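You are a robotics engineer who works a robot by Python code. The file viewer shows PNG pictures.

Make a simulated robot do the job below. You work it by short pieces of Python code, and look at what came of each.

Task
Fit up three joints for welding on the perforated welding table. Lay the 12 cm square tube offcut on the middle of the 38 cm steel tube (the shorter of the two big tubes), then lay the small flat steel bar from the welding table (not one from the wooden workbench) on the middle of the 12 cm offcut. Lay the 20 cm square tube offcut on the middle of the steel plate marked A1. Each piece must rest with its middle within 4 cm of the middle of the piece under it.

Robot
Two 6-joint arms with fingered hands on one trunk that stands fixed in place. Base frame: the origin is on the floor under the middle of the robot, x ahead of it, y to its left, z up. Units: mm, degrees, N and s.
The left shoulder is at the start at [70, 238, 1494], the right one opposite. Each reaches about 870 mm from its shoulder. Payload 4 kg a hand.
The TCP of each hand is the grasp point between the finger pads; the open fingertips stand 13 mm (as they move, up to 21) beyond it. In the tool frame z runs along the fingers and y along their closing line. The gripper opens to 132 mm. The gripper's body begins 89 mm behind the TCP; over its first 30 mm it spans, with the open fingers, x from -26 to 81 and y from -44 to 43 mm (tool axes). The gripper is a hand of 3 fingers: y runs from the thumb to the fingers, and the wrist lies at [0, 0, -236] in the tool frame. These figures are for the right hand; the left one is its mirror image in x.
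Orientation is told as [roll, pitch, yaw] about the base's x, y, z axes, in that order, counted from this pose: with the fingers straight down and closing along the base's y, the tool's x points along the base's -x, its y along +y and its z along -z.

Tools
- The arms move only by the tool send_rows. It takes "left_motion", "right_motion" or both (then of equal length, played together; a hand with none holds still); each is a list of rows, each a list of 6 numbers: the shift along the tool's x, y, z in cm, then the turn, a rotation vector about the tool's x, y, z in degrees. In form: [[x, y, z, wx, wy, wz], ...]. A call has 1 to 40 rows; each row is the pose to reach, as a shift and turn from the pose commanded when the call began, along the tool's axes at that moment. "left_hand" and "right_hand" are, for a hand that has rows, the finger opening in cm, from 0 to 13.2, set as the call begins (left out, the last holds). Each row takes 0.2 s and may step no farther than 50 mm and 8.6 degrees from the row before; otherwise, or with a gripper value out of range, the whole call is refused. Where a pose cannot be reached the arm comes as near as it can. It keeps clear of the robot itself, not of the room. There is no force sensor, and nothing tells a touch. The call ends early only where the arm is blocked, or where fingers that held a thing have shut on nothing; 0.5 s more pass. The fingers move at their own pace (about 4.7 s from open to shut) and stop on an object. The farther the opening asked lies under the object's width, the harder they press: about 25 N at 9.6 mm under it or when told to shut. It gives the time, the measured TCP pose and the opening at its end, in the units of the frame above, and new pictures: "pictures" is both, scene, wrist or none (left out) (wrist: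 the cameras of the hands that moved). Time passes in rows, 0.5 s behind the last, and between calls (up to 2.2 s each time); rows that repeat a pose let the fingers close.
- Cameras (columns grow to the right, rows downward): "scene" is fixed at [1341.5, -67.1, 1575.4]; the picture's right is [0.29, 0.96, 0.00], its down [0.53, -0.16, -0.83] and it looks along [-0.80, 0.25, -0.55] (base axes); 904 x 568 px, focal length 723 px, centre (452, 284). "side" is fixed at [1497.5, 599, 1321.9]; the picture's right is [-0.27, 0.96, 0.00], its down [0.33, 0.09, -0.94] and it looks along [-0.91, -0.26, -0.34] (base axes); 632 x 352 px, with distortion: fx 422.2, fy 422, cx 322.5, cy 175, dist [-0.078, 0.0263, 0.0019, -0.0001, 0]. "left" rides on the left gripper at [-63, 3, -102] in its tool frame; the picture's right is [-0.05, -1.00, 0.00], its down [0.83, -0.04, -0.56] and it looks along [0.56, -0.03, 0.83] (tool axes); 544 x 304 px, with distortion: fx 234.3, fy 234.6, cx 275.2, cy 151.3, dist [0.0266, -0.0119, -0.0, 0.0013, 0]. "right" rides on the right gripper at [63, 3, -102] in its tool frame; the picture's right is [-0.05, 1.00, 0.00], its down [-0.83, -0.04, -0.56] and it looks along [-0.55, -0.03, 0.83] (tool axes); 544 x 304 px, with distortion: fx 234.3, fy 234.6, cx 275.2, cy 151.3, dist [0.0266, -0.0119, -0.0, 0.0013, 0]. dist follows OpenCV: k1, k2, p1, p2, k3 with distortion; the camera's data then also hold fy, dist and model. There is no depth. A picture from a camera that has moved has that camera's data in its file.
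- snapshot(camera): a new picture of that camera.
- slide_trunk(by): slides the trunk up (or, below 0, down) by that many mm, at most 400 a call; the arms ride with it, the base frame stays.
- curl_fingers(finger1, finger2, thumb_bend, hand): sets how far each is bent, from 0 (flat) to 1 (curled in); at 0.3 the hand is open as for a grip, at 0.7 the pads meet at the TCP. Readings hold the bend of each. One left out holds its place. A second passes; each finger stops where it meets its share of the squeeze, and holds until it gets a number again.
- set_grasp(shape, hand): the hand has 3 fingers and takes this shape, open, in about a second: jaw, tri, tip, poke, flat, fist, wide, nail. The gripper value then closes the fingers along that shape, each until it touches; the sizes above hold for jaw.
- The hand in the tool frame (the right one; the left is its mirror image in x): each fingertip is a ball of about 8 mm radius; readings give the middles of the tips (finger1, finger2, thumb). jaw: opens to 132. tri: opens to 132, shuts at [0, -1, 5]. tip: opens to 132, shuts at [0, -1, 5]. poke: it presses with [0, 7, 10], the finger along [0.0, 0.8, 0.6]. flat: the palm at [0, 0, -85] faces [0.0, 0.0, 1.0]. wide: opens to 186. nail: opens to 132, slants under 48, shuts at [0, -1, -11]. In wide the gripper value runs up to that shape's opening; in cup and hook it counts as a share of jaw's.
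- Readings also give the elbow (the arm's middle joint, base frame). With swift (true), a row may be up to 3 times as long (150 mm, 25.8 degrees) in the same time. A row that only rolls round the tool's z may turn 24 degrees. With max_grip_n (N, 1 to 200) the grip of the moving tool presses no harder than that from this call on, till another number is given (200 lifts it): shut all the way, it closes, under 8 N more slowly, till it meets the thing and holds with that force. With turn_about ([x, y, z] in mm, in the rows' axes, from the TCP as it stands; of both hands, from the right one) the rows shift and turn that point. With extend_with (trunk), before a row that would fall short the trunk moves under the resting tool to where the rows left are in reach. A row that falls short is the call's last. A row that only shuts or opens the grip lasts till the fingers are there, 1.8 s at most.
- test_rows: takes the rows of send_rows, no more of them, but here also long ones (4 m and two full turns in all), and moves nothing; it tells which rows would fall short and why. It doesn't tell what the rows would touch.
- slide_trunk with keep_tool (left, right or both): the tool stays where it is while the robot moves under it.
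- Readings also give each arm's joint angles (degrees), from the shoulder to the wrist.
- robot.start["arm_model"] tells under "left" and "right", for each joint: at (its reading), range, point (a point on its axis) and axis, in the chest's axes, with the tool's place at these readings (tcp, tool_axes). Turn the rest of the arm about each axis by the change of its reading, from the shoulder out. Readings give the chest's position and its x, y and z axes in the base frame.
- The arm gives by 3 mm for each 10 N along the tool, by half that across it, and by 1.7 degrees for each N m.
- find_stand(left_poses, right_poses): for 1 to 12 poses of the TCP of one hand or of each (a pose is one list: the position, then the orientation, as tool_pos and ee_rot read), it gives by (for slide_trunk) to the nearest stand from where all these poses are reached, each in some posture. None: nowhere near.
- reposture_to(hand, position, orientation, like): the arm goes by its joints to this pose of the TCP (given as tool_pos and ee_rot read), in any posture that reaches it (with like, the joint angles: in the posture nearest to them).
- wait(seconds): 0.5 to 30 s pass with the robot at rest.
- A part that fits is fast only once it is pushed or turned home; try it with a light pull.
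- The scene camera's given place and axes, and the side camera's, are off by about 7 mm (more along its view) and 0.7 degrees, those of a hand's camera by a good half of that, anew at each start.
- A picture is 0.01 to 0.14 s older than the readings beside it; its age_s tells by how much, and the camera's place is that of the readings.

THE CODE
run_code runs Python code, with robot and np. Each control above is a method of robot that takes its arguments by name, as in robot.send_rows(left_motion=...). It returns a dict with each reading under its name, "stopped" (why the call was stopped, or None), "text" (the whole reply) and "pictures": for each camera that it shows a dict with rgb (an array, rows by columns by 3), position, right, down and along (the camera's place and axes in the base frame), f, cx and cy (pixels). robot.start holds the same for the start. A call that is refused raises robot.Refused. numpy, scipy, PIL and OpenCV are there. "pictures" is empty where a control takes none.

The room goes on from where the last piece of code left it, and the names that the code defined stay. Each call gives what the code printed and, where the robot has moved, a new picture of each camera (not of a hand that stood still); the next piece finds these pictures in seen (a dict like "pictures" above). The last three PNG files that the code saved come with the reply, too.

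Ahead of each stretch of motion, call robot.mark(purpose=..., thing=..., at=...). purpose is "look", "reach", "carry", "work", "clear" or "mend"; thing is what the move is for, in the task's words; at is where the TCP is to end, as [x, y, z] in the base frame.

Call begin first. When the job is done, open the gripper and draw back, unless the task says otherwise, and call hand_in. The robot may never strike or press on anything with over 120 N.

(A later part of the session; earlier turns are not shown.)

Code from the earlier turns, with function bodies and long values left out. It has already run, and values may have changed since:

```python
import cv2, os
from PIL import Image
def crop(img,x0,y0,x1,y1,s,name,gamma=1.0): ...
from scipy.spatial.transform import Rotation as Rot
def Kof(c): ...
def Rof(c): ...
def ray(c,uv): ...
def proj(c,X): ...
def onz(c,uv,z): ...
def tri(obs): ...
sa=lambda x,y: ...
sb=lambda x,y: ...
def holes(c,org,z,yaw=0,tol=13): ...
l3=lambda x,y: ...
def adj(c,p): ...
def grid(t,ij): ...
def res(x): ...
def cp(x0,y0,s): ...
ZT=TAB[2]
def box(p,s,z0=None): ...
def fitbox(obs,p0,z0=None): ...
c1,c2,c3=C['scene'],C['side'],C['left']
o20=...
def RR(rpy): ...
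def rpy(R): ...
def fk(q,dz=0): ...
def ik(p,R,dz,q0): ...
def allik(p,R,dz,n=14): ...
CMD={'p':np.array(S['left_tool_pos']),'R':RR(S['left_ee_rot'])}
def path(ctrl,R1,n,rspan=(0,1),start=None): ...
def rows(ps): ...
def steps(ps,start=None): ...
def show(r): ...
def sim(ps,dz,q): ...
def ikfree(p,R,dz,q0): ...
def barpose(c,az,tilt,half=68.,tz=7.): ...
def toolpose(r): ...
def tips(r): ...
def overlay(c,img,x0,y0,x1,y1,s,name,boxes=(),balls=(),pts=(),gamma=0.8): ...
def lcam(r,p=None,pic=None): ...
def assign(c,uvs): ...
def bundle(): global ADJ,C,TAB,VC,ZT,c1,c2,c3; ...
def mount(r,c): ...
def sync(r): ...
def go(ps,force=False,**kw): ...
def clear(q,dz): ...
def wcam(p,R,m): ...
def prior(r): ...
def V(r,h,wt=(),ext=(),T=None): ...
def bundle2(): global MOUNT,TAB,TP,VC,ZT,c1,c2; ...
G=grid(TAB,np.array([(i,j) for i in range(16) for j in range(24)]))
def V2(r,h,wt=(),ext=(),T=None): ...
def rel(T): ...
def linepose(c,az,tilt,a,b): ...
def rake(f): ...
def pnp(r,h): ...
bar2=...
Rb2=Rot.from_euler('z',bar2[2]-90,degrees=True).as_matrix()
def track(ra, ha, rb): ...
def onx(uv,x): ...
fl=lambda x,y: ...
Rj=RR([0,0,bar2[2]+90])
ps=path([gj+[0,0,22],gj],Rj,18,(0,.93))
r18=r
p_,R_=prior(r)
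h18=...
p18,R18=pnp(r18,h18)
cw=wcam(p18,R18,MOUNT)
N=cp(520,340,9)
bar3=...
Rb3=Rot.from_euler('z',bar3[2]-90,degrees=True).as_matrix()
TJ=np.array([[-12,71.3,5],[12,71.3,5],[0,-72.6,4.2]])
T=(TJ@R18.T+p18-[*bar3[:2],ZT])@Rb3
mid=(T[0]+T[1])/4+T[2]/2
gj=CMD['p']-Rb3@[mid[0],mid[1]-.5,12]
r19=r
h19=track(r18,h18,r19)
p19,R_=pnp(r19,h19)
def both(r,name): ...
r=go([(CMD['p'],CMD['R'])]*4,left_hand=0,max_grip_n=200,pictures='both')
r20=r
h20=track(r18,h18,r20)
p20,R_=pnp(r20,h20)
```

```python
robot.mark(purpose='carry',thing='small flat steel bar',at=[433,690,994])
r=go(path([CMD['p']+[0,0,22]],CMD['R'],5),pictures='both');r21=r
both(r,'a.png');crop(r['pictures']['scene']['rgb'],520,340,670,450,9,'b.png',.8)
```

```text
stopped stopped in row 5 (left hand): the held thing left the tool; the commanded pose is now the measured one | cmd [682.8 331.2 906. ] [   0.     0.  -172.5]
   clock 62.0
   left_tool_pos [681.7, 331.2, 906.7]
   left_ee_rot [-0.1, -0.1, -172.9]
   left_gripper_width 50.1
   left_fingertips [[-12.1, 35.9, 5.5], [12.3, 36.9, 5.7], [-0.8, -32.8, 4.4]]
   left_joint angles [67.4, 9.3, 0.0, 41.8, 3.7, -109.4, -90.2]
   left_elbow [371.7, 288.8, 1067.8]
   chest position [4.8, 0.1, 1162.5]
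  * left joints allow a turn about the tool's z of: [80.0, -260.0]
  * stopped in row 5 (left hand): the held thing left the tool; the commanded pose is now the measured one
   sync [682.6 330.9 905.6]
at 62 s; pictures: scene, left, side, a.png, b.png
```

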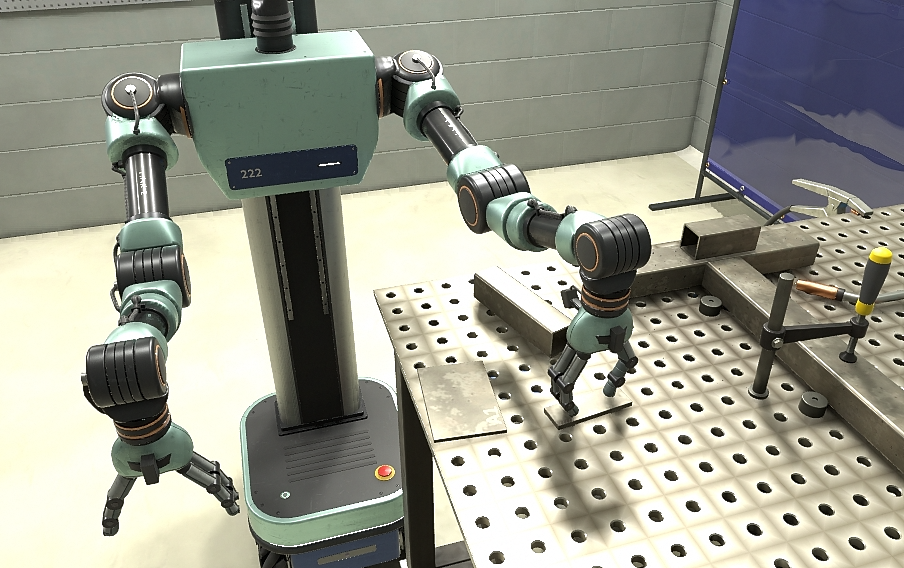

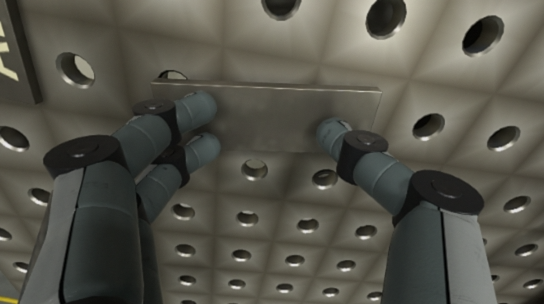

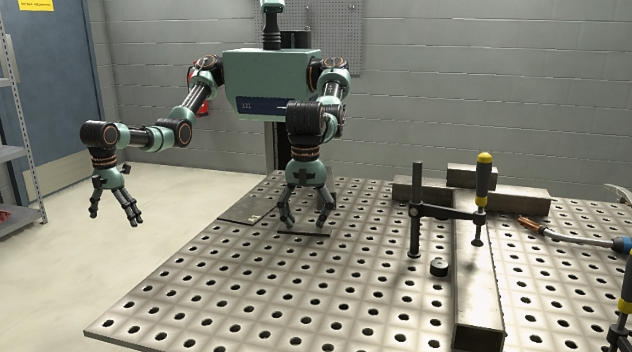

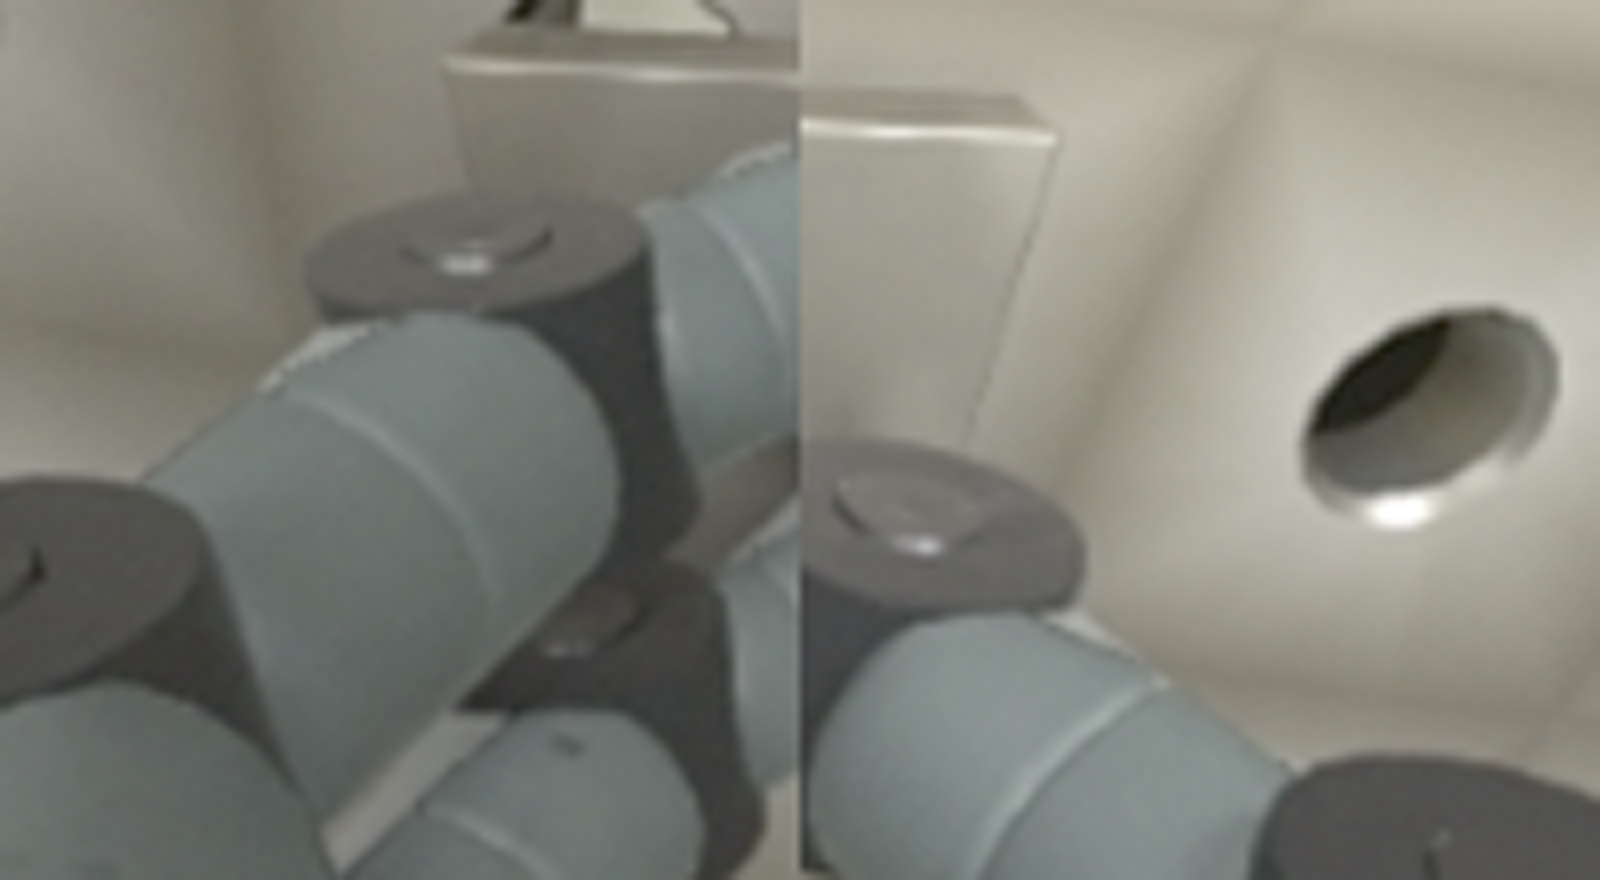

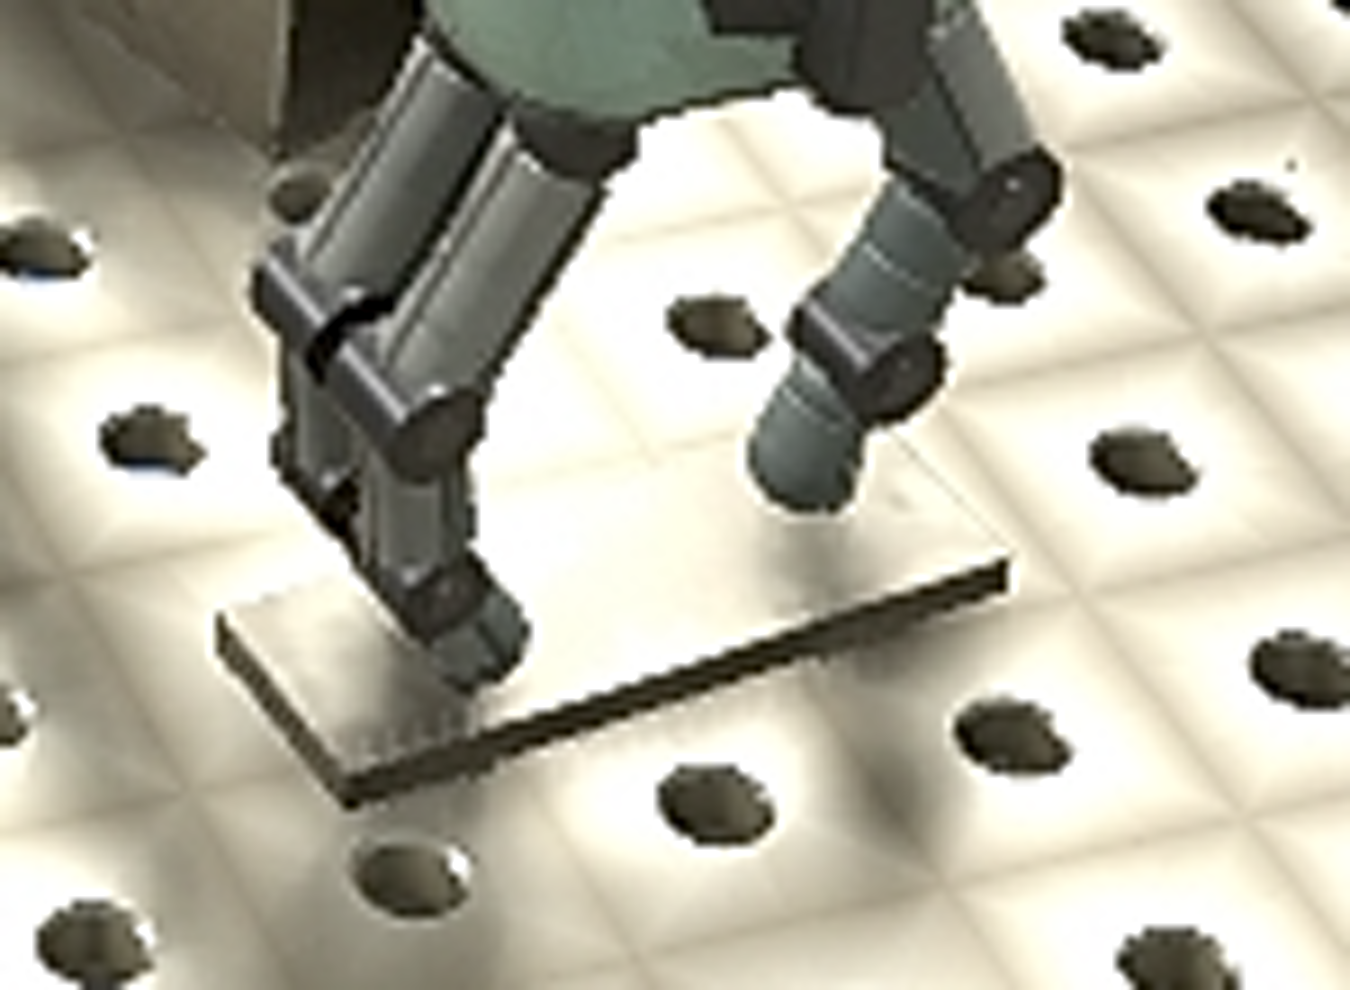

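```python
CMD['p'],CMD['R']=sync(r21)[0],RR([0,0,-172.75])
pts=np.array([onz(c1,N(*p),ZT+7) for p in[(219,610),(348,776),(1010,551)]]);print(pts)
bc=(pts[0]+pts[2])/2;d=pts[2]-pts[1];byaw=np.degrees(np.arctan2(d[1],d[0]));print(bc,byaw)
def route(segs,c0,h0):
    P=[np.r_[c0[:2],h0]]
    for L,dh in segs:
        n=int(round(L))
        for i in range(n):
            x,y,h=P[-1];hm=np.radians(h+dh/n/2);P.append(np.array([x+np.cos(hm),y+np.sin(hm),h+dh/n]))
    return np.array(P)
RT=route([(170,185-byaw),(165,0),(91,-17)],bc,byaw);print(RT[-1],len(RT))
FKO=np.array([3.3,1.5,-1.5])
for dz in(-205,-130,-60,0):
    print('dz',dz);q=np.array(r21['left_joint angles'])
    for k in list(range(0,len(RT),60))+[len(RT)-1]:
        x,y,h=RT[k];q,e=ik(np.array([x,y,893.5])-FKO,RR([0,0,h+90]),dz,[40,20,0,70,15,-95,-40]);print('  ',k,RT[k],q,'e%.1f'%e,fk(q,dz)[2][3])
print(onz(VC[1],l3(900,631),ZT),onz(VC[1],l3(520,588),ZT),onz(VC[1],l3(1600,712),ZT),onz(VC[2],l3(520,601),ZT),onz(VC[2],l3(1020,735),ZT))
```

```text
[[669.9 266.4 887.3]
 [708.9 270.9 887.3]
 [693.2 389.7 887.3]]
[681.5 328.  887.3] 97.51228106370999
[306.6 415.5 168. ] 427
dz -205
   0 [681.5 328.   97.5] [ 64.1   8.3   0.   22.8   3.6 -87.2 -90.1] e0.0 [ 367.8  282.9 1176.7]
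   60 [658.4 382.6 128.4] [ 56.7  14.1   0.   35.9   7.7 -93.3 -63. ] e0.0 [ 345.6  314.7 1142.5]
   120 [610.6 417.6 159.3] [  44.1   20.2    0.    56.5   14.7 -102.1  -32. ] e0.0 [ 300.4  347.4 1093.4]
   180 [551.5 423.5 185. ] [  31.    25.9    0.    76.3   23.2 -108.6   -1.2] e0.0 [ 243.7  376.7 1056.7]
   240 [491.7 418.3 185. ] [  18.7   32.4    0.    92.7   32.9 -111.     6.5] e0.0 [ 184.7  408.5 1041.7]
   300 [431.9 413.1 185. ] [   6.    42.1    0.   106.3   44.4 -107.9   16.4] e0.0 [ 123.9  451.5 1054.8]
   360 [372.1 408.9 180.3] [-10.1  59.1   0.  118.   57.9 -94.7  24.2] e0.0 [  69.9  511.7 1121. ]
   420 [312.5 414.4 169.1] [-32.5  89.9   0.  125.   70.1 -65.9  28.7] e18.2 [  94.5  557.3 1272. ]
   426 [306.6 415.5 168. ] [-33.   89.9   0.  125.3  69.7 -66.1  28.1] e22.2 [  94.3  557.3 1271.8]
dz -130
   0 [681.5 328.   97.5] [ 63.5   7.8   0.   10.7   3.6 -72.8 -90.5] e15.4 [ 366.9  280.6 1248.6]
   60 [658.4 382.6 128.4] [ 62.8  12.9   0.   10.7   6.1 -73.5 -64.8] e6.2 [ 361.   308.6 1247.3]
   120 [610.6 417.6 159.3] [ 44.   18.3   0.   43.6  13.1 -89.1 -33.9] e0.0 [ 302.3  337.6 1165.3]
   180 [551.5 423.5 185. ] [ 28.7  23.1   0.   66.9  20.3 -97.3  -3.9] e0.0 [ 237.3  362.6 1119.2]
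   240 [491.7 418.3 185. ] [  15.7   28.1    0.    84.3   27.5 -100.6    2.3] e0.0 [ 174.6  387.8 1099.3]
   300 [431.9 413.1 185. ] [  3.1  34.8   0.   98.1  35.4 -99.7   9.7] e0.0 [ 113.3  419.9 1102.3]
   360 [372.1 408.9 180.3] [-10.6  44.6   0.  109.6  43.7 -93.5  14. ] e0.0 [  56.8  461.7 1133.4]
   420 [312.5 414.4 169.1] [-28.7  63.2   0.  118.3  53.7 -76.4  15. ] e0.0 [  26.5  522.9 1222.4]
   426 [306.6 415.5 168. ] [-31.1  66.3   0.  119.   54.8 -73.5  15.6] e0.0 [  28.4  530.2 1237.5]
dz -60
   0 [681.5 328.   97.5] [ 57.5   7.5   0.   10.7   4.3 -64.4 -90.4] e38.5 [ 353.6  278.6 1288.1]
   60 [658.4 382.6 128.4] [ 56.7  12.3   0.   10.7   7.2 -65.1 -64.7] e29.6 [ 347.6  305.3 1286.6]
   120 [610.6 417.6 159.3] [ 55.1  16.3   0.   10.7  10.  -66.9 -38.1] e3.1 [ 338.8  326.5 1281.7]
   180 [551.5 423.5 185. ] [ 30.   20.3   0.   53.   17.5 -84.9  -7.1] e0.0 [ 245.5  347.9 1187.9]
   240 [491.7 418.3 185. ] [ 15.6  24.    0.   72.9  23.1 -89.9  -1.9] e0.0 [ 176.8  367.3 1159.4]
   300 [431.9 413.1 185. ] [  2.9  28.6   0.   87.5  28.6 -90.6   3.8] e0.0 [ 113.4  390.4 1153.9]
   360 [372.1 408.9 180.3] [ -9.7  34.6   0.   99.1  34.  -87.8   5.5] e0.0 [  54.4  418.7 1168.2]
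   420 [312.5 414.4 169.1] [-23.3  43.9   0.  107.6  40.3 -79.8   1.4] e0.0 [   5.7  459.  1209.4]
   426 [306.6 415.5 168. ] [-24.7  45.1   0.  108.2  41.  -78.7   1.1] e0.0 [   1.9  463.8 1215.3]
dz 0
   0 [681.5 328.   97.5] [ 52.7   7.1   0.   10.7   4.8 -57.4 -90.3] e63.2 [ 340.4  276.7 1324.3]
   60 [658.4 382.6 128.4] [ 51.8  11.7   0.   10.7   8.  -57.8 -64.5] e54.4 [ 334.4  302.  1322.7]
   120 [610.6 417.6 159.3] [ 49.9  15.4   0.   10.7  11.1 -59.2 -37.9] e28.5 [ 325.1  322.  1317.4]
   180 [551.5 423.5 185. ] [ 36.5  17.8   0.   31.5  15.2 -70.1 -11.1] e0.0 [ 275.1  334.9 1266. ]
   240 [491.7 418.3 185. ] [ 18.1  20.8   0.   59.3  20.1 -79.2  -5.6] e0.0 [ 191.   350.4 1217.8]
   300 [431.9 413.1 185. ] [  4.8  24.1   0.   75.6  24.3 -81.6  -0.9] e0.0 [ 123.6  367.6 1204.3]
   360 [372.1 408.9 180.3] [ -7.5  28.    0.   87.7  28.2 -80.6  -0.7] e0.0 [  62.4  387.4 1209. ]
   420 [312.5 414.4 169.1] [-19.4  33.9   0.   96.4  32.9 -75.9  -7.2] e0.0 [   9.1  415.7 1232.6]
   426 [306.6 415.5 168. ] [-20.7  34.6   0.   97.   33.4 -75.2  -7.9] e0.0 [   4.4  419.  1236.1]
[298.8 400.5 880.3] [299.2 532.1 880.3] [298.7 139.6 880.3] [297.4 535.3 880.3] [298.7 370.5 880.3]
at 64 s; pictures: scene, left, side
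```

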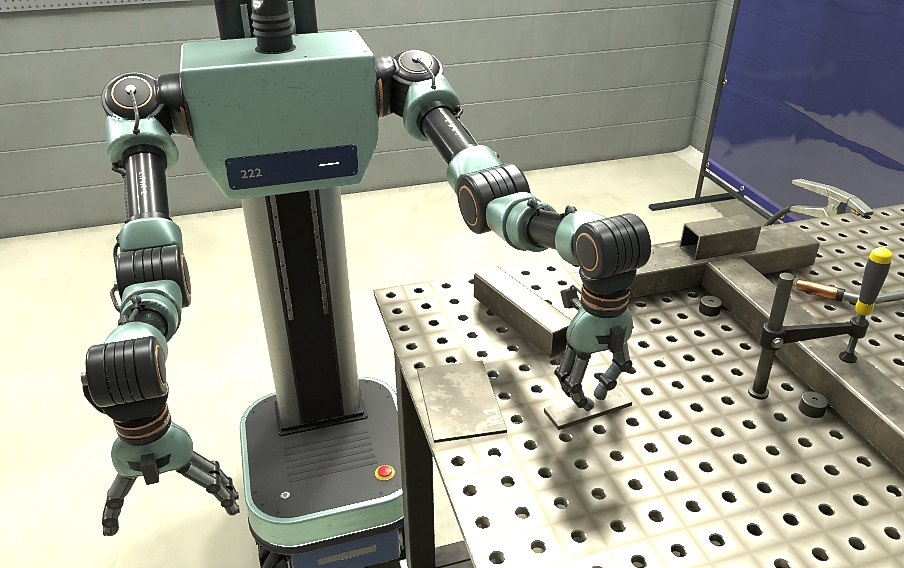

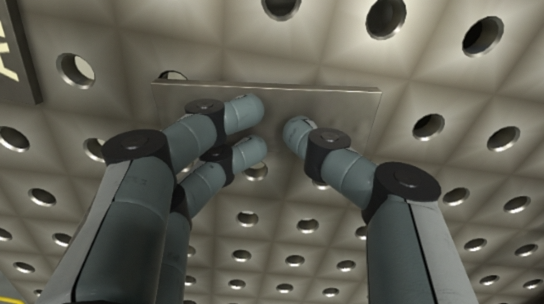

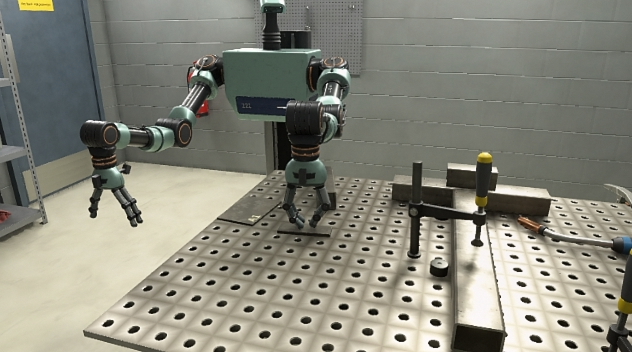

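```python
RT=route([(178,190-byaw),(135,0),(113,-22)],bc,byaw);print(RT[-1],len(RT))
def push(k,z=893.6):
    x,y,h=[np.interp(k,np.arange(len(RT)),RT[:,i]) for i in range(3)]
    t=4.2*np.cos(np.pi/2*min(1,k/150))**2
    R=RR([0,-t,h-90])@np.diag([-1.,-1,1])
    return np.array([x,y,z-5+12*np.sin(np.radians(t))])-R@[0,0,5],R
o20c=np.array([box(o20,(a,b,1))[:2] for a in np.linspace(-1,1,21) for b in(-1,0,1)])
for k in list(range(0,len(RT),35))+[len(RT)-1]:
    p,R=push(k);q,e=ik(p-FKO,R,-160,[40,20,0,70,15,-95,-40])
    hand=np.array([p+R@[a,b,0] for a in(-24,24) for b in np.linspace(-80,80,17)])[:,:2]
    print(k,p,q,'e%.1f'%e,'gap offcut %.0f'%np.linalg.norm(hand[:,None]-o20c,axis=2).min(),'ymax %.0f'%hand[:,1].max());assert e<.5
robot.mark(purpose='mend',thing='small flat steel bar',at=push(0)[0].tolist())
p,R=push(0)
r=go(path([p+[0,0,20]],R,3),left_hand=12.8)
r=robot.slide_trunk(by=171,keep_tool='left');show(r);print(r['text'].split('\n')[-1],sync(r))
```

```text
[307.8 400.7 168. ] 427
0 [681.2 328.  894.5] [ 56.8   8.2   0.   28.7   4.5 -81.6 -89.7] e0.0 gap offcut 92 ymax 410
35 [671.3 361.3 894.4] [ 55.8  11.    0.   30.    5.1 -82.8 -73.8] e0.0 gap offcut 83 ymax 444
70 [651.5 389.9 894.1] [ 52.3  14.1   0.   35.7   7.3 -87.  -57.5] e0.0 gap offcut 66 ymax 464
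105 [623.8 411.  893.8] [ 46.2  17.5   0.   45.6  11.4 -92.5 -40.2] e0.0 gap offcut 51 ymax 470
140 [590.9 422.3 893.6] [ 38.4  20.9   0.   57.7  16.4 -97.7 -20.8] e0.0 gap offcut 39 ymax 459
175 [556.  422.7 893.6] [  30.2   23.8    0.    69.9   20.8 -101.6    0.3] e0.0 gap offcut 32 ymax 458
210 [521.5 416.7 893.6] [  22.7   26.4    0.    80.6   25.  -104.2    5.7] e0.0 gap offcut 32 ymax 454
245 [487.1 410.6 893.6] [  15.5   29.4    0.    89.9   29.4 -105.5   10. ] e0.0 gap offcut 32 ymax 448
280 [452.6 404.5 893.6] [   8.4   33.     0.    98.3   34.  -105.3   14.7] e0.0 gap offcut 33 ymax 442
315 [418.1 398.4 893.6] [   1.1   37.5    0.   105.9   38.8 -103.6   19.5] e0.0 gap offcut 37 ymax 435
350 [383.4 394.7 893.6] [ -6.8  43.6   0.  112.7  44.  -99.7  18.5] e0.0 gap offcut 35 ymax 423
385 [348.4 395.  893.6] [-16.2  53.2   0.  118.6  50.3 -91.8  18.6] e0.0 gap offcut 37 ymax 425
420 [313.7 399.5 893.6] [-29.5  70.5   0.  123.6  57.9 -75.5  21.7] e0.0 gap offcut 45 ymax 438
426 [307.8 400.7 893.6] [-33.1  75.9   0.  124.3  59.6 -70.3  23.5] e0.0 gap offcut 46 ymax 441
stopped None | cmd [681.2 328.  914.5] [   0.     4.2 -172.5]
   clock 65.9
   left_tool_pos [681.3, 317.7, 914.4]
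   left_ee_rot [0.0, 4.0, -172.5]
   left_gripper_width 127.3
   left_fingertips [[-11.9, 72.3, 5.0], [11.6, 72.1, 5.2], [-0.1, -73.7, 3.9]]
   left_joint angles [62.7, 8.3, 0.0, 52.9, 4.0, -111.6, -88.0]
   left_elbow [365.2, 283.1, 1042.6]
   chest position [4.5, -0.0, 1162.5]
  * left joints allow a turn about the tool's z of: [80.0, -260.0]
   sync [682.4 317.7 915. ]
stopped None | cmd [681.2 328.  914.5] [   0.     4.2 -172.5]
   clock 68.9
   left_tool_pos [683.4, 317.5, 913.5]
   left_ee_rot [-0.1, 4.0, -172.5]
   left_gripper_width 127.3
   left_fingertips [[-11.9, 72.3, 5.0], [11.6, 72.1, 5.2], [-0.1, -73.7, 3.9]]
   left_joint angles [55.0, 7.5, 0.0, 36.0, 4.1, -87.1, -88.4]
   left_elbow [347.8, 279.2, 1176.0]
   chest position [5.0, -0.5, 1331.5]
chest axes: [[1.0, 0.0, -0.0037], [0.0, 1.0, -0.0002], [0.0037, 0.0002, 1.0]] (array([682.1, 317. , 914.7]), array([[ 1. ,  0.1,  0.1],
       [ 0.1, -1. ,  0. ],
       [ 0.1, -0. , -1. ]]))
at 69 s; pictures: scene, right, left, side
```

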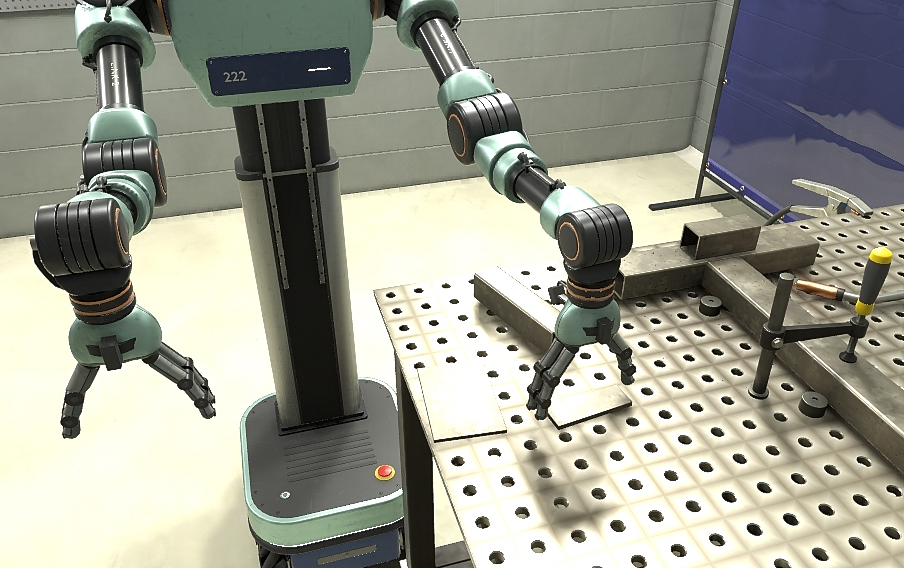

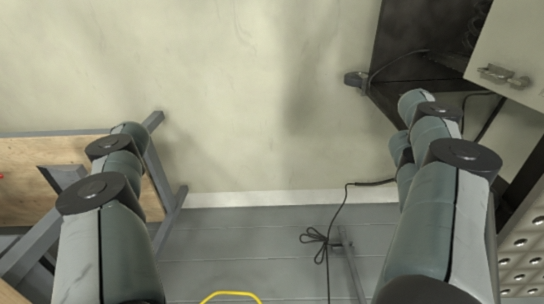

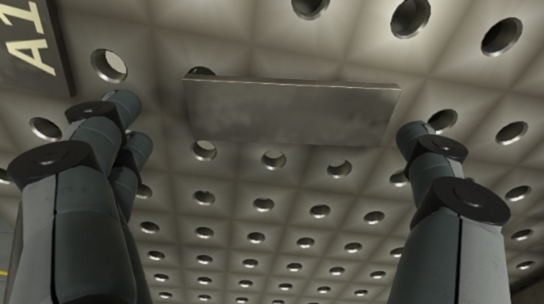

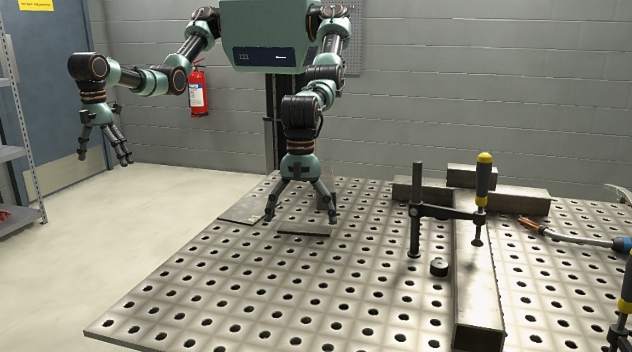

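```python
CMD['p']=np.array([682.2,317.4,914.7]);CMD['R']=RR([-0.05,4.05,-172.5])
RT=route([(180,191.5-byaw),(137,0),(111,-22.5)],bc,byaw);print(RT[-1],len(RT))
p,R=push(0)
r=go(path([p+[0,0,17],p],R,6),left_hand=12.4,pictures='both');r22=r
both(r,'a.png')
n=len(RT)-1
ps=[push(n*(1-np.cos(np.pi*i/40))/2) for i in range(1,41)];print(steps(ps))
q=sim(ps[-8::2],-161,[-10,50,0,115,50,-90,20])
print(robot.test_rows(left_motion=np.array(rows(ps)).tolist())['text'])
```

```text
[306.3 393.4 169. ] 429
stopped None | cmd [681.2 328.  894.5] [   0.     4.2 -172.5]
   clock 71.2
   left_tool_pos [681.5, 328.1, 893.8]
   left_ee_rot [0.0, 4.0, -172.5]
   left_gripper_width 123.2
   left_fingertips [[-11.8, 70.8, 4.3], [11.5, 68.8, 6.2], [-0.5, -71.0, 4.4]]
   left_joint angles [56.1, 8.3, 0.0, 30.5, 4.5, -82.6, -89.5]
   left_elbow [349.0, 285.5, 1179.4]
   chest position [5.1, -0.5, 1331.4]
  * left joints allow a turn about the tool's z of: [80.0, -260.0]
   sync [680.9 328.  894.3]
(np.float64(16.79024648575967), np.float64(8.444446402918013))
[337.5 389.1 893.6] [-18.   54.2   0.  120.2  50.5 -90.7  19.5] e0.0 [  40.   496.7 1144.7]
[322.4 390.8 893.6] [-23.1  60.6   0.  122.4  53.5 -84.9  20.2] e0.0 [  35.   515.9 1175.7]
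[312.1 392.4 893.6] [-27.3  66.2   0.  123.8  55.8 -79.5  21.4] e0.0 [  36.7  530.1 1203.9]
[307.  393.3 893.6] [-29.9  69.9   0.  124.5  57.  -76.   22.3] e0.0 [  40.4  537.7 1221.7]
every row is in reach
left fingertips at the last pose, as now bent (base frame): [[373.0, 369.0, 888.0], [376.0, 392.0, 887.0], [237.0, 408.0, 889.0]]
at 71 s; pictures: scene, left, side, a.png
```

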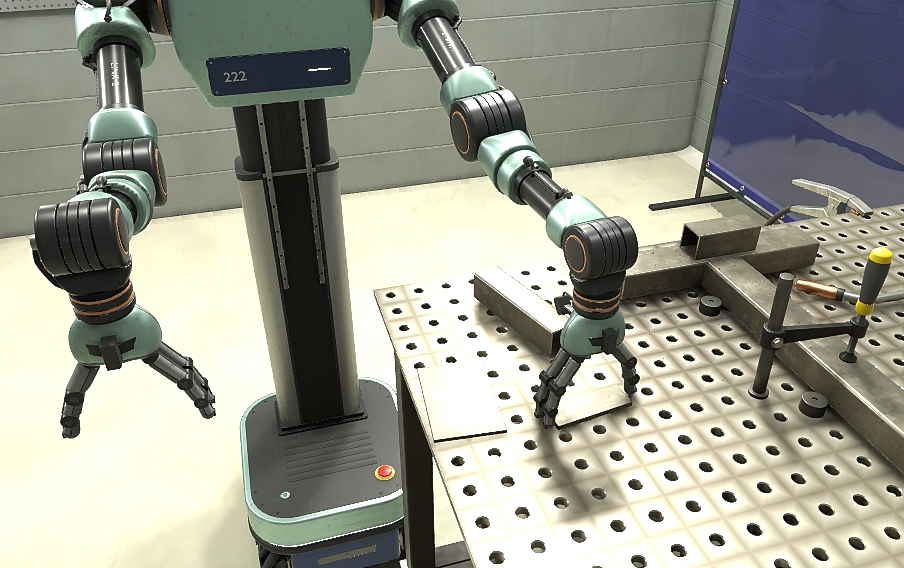

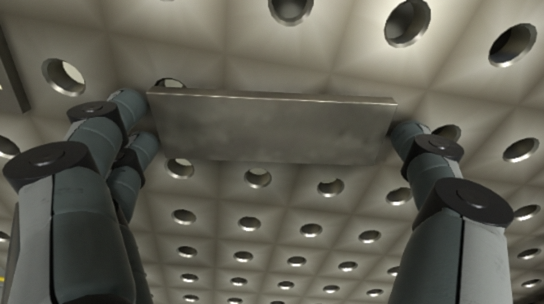

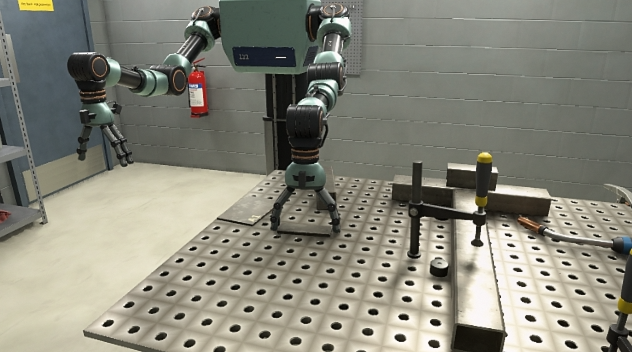

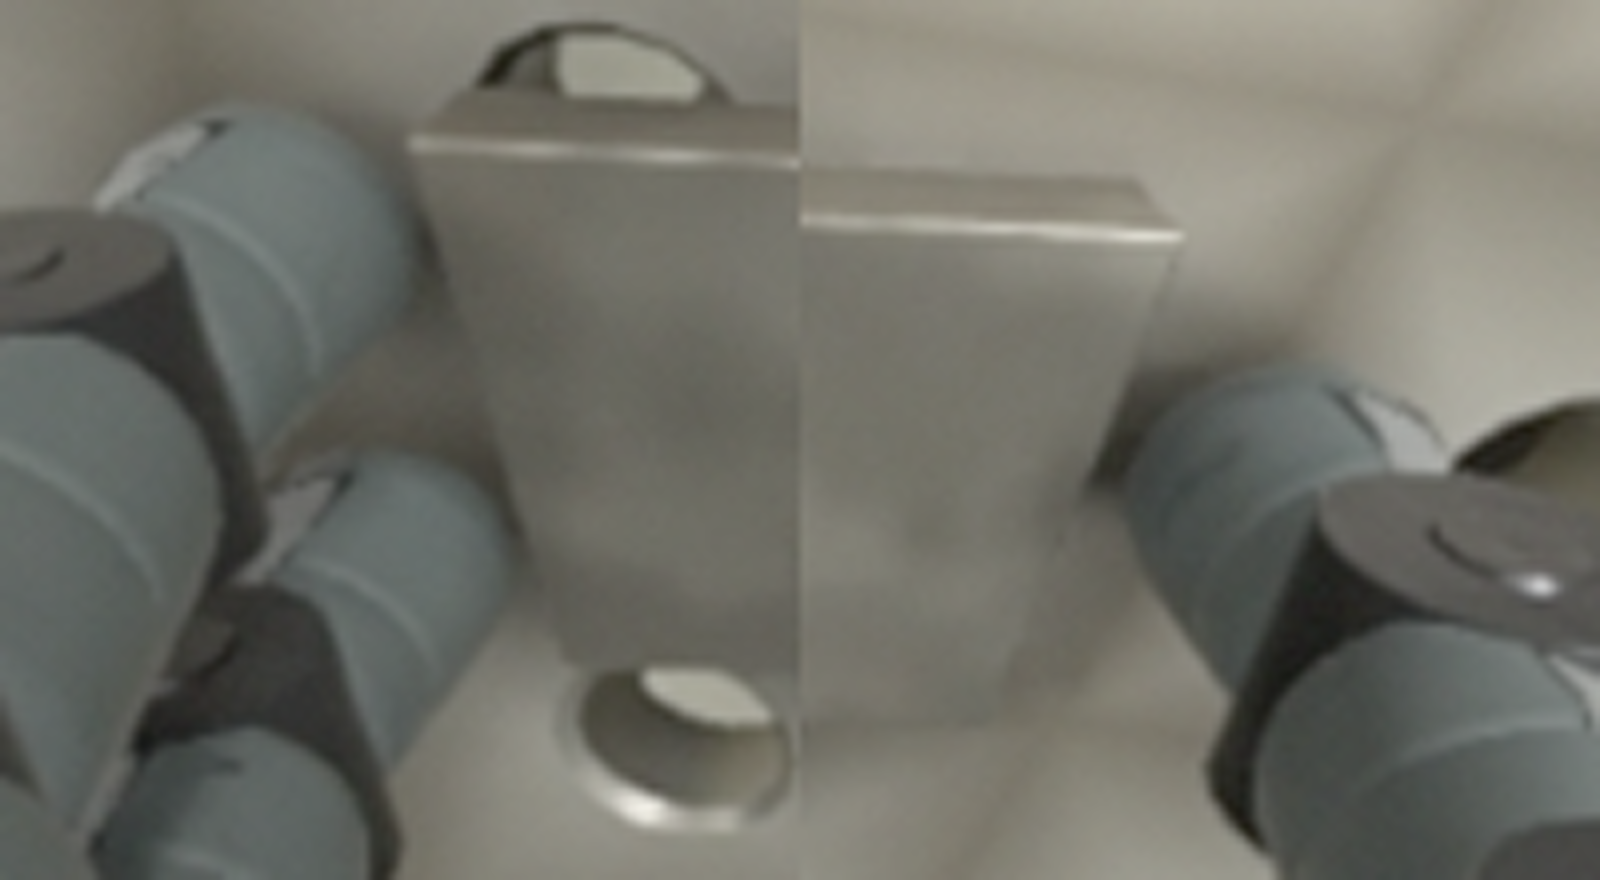

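```python
K1=330
ps=[push(K1*(1-np.cos(np.pi*i/32))/2) for i in range(1,33)];print(steps(ps))
robot.mark(purpose='mend',thing='small flat steel bar',at=push(n)[0].tolist())
r=go(ps,pictures='both');r23=r
p_,R_=prior(r);T=np.array(r['left_fingertips'])@R_.T+p_
overlay(wcam(p_,R_,MOUNT),r['pictures']['left']['rgb'],0,0,544,304,3,'a.png',[([*RT[K1],119.7,39.2,7.2],None),(o20,None)],T,G)
```

```text
(np.float64(16.158663564729775), np.float64(8.444706840267004))
stopped None | cmd [403.8 391.6 893.6] [  0.    0.  -81.1]
   clock 78.7
   left_tool_pos [403.1, 391.3, 892.4]
   left_ee_rot [0.2, 0.1, -81.4]
   left_gripper_width 123.3
   left_fingertips [[-11.8, 70.8, 4.3], [11.9, 70.1, 5.1], [-0.5, -71.0, 4.4]]
   left_joint angles [-2.2, 39.1, 0.0, 109.5, 40.1, -102.6, 21.0]
   left_elbow [89.5, 439.0, 1081.9]
   chest position [3.1, 0.0, 1332.3]
  * left joints allow a turn about the tool's z of: [190.0, -150.0]
   sync [403.6 392.  892.9]
at 79 s; pictures: scene, left, side, a.png
```

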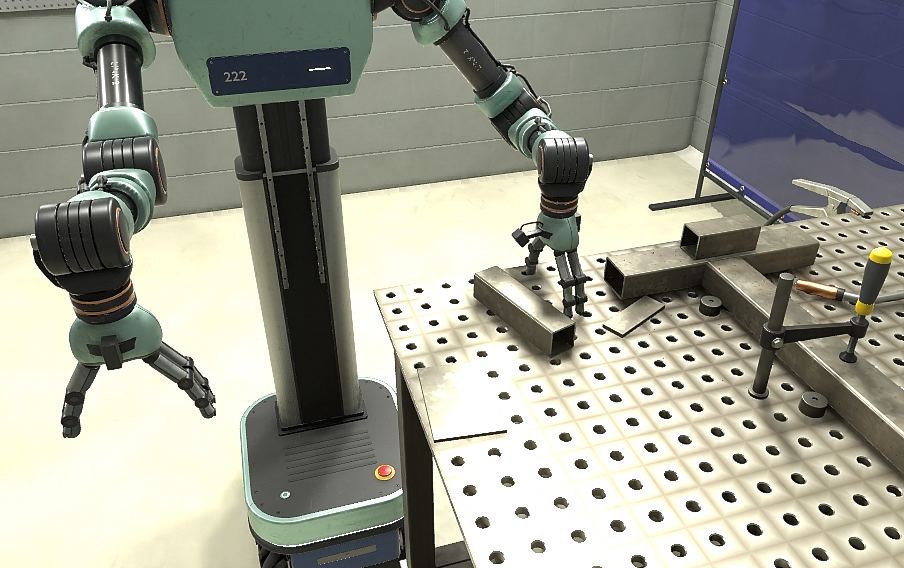

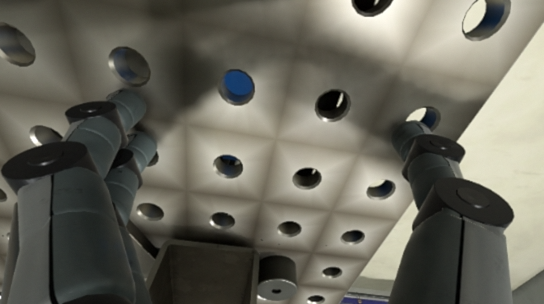

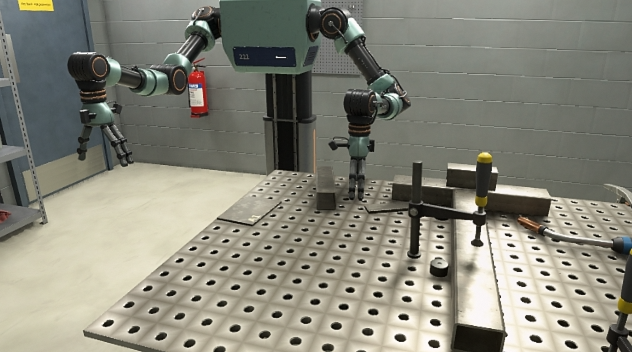

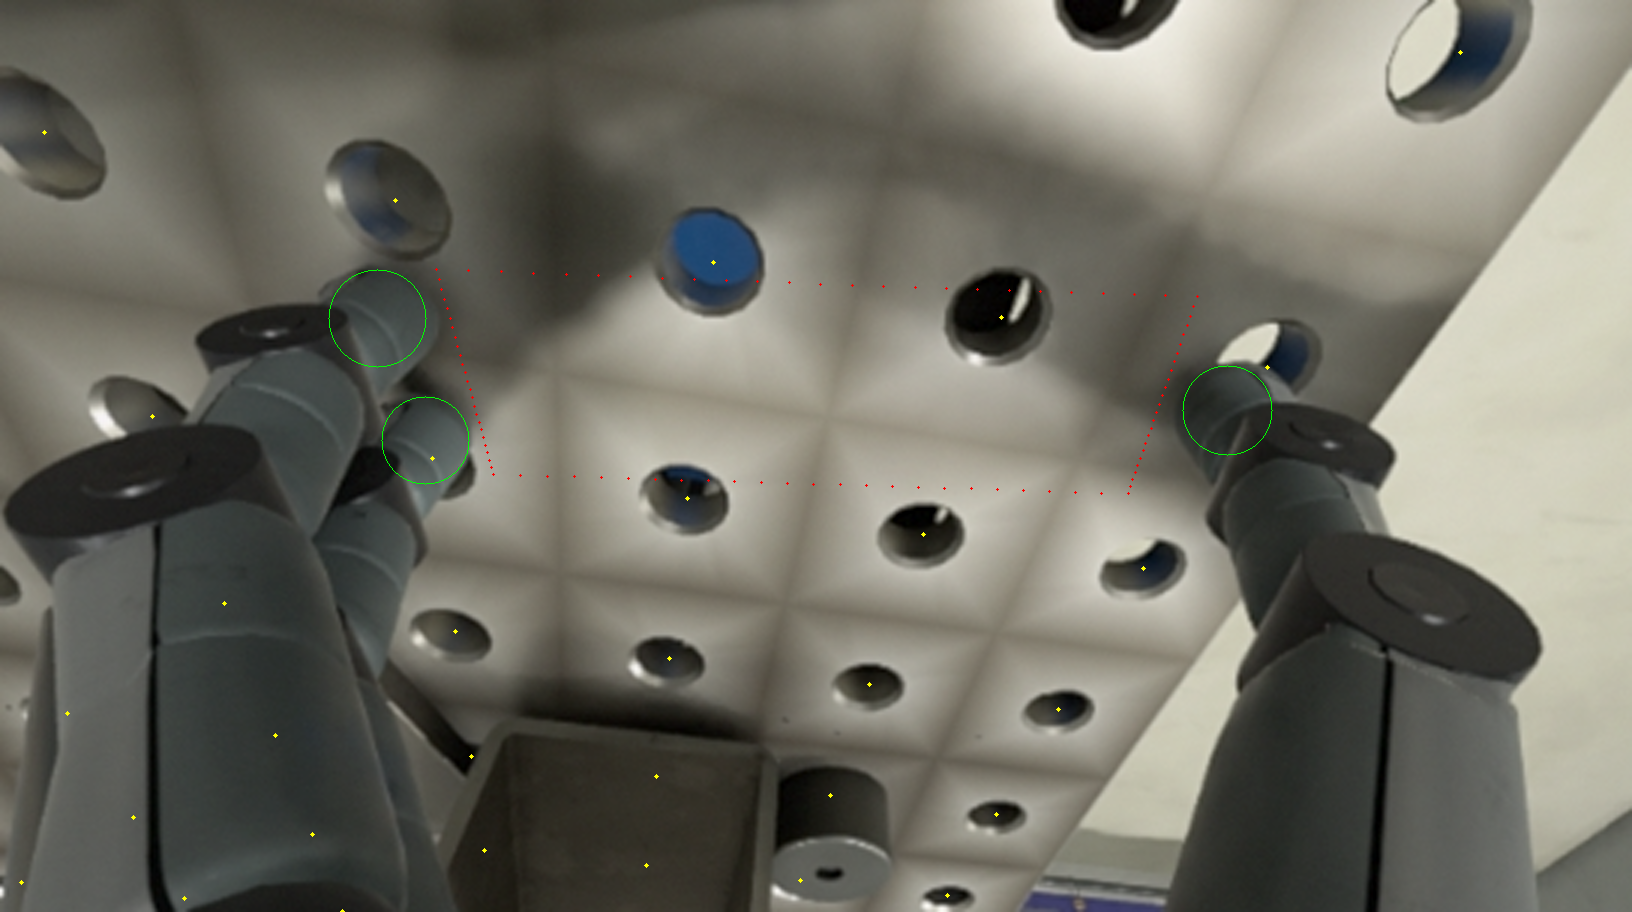

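```python
P23=dict(seen)
crop(P23['scene']['rgb'],585,270,700,355,12,'a.png',.7)
crop(P23['side']['rgb'],350,185,440,230,14,'b.png',.7)
def ortho(c,img,z,x0,x1,y0,y1,s,name):
    xs=np.arange(x0,x1,1/s);ys=np.arange(y0,y1,1/s)
    X,Y=np.meshgrid(xs,ys,indexing='ij')
    uv=proj(c,np.c_[X.ravel(),Y.ravel(),np.full(X.size,z)]).reshape(*X.shape,2).astype(np.float32)
    Image.fromarray(cv2.remap(img,uv[...,0],uv[...,1],cv2.INTER_CUBIC)).save(name)
ortho(c1,P23['scene']['rgb'],ZT+7,280,780,200,700,2,'c.png')
```

```text
at 79 s; pictures: a.png, b.png, c.png
```

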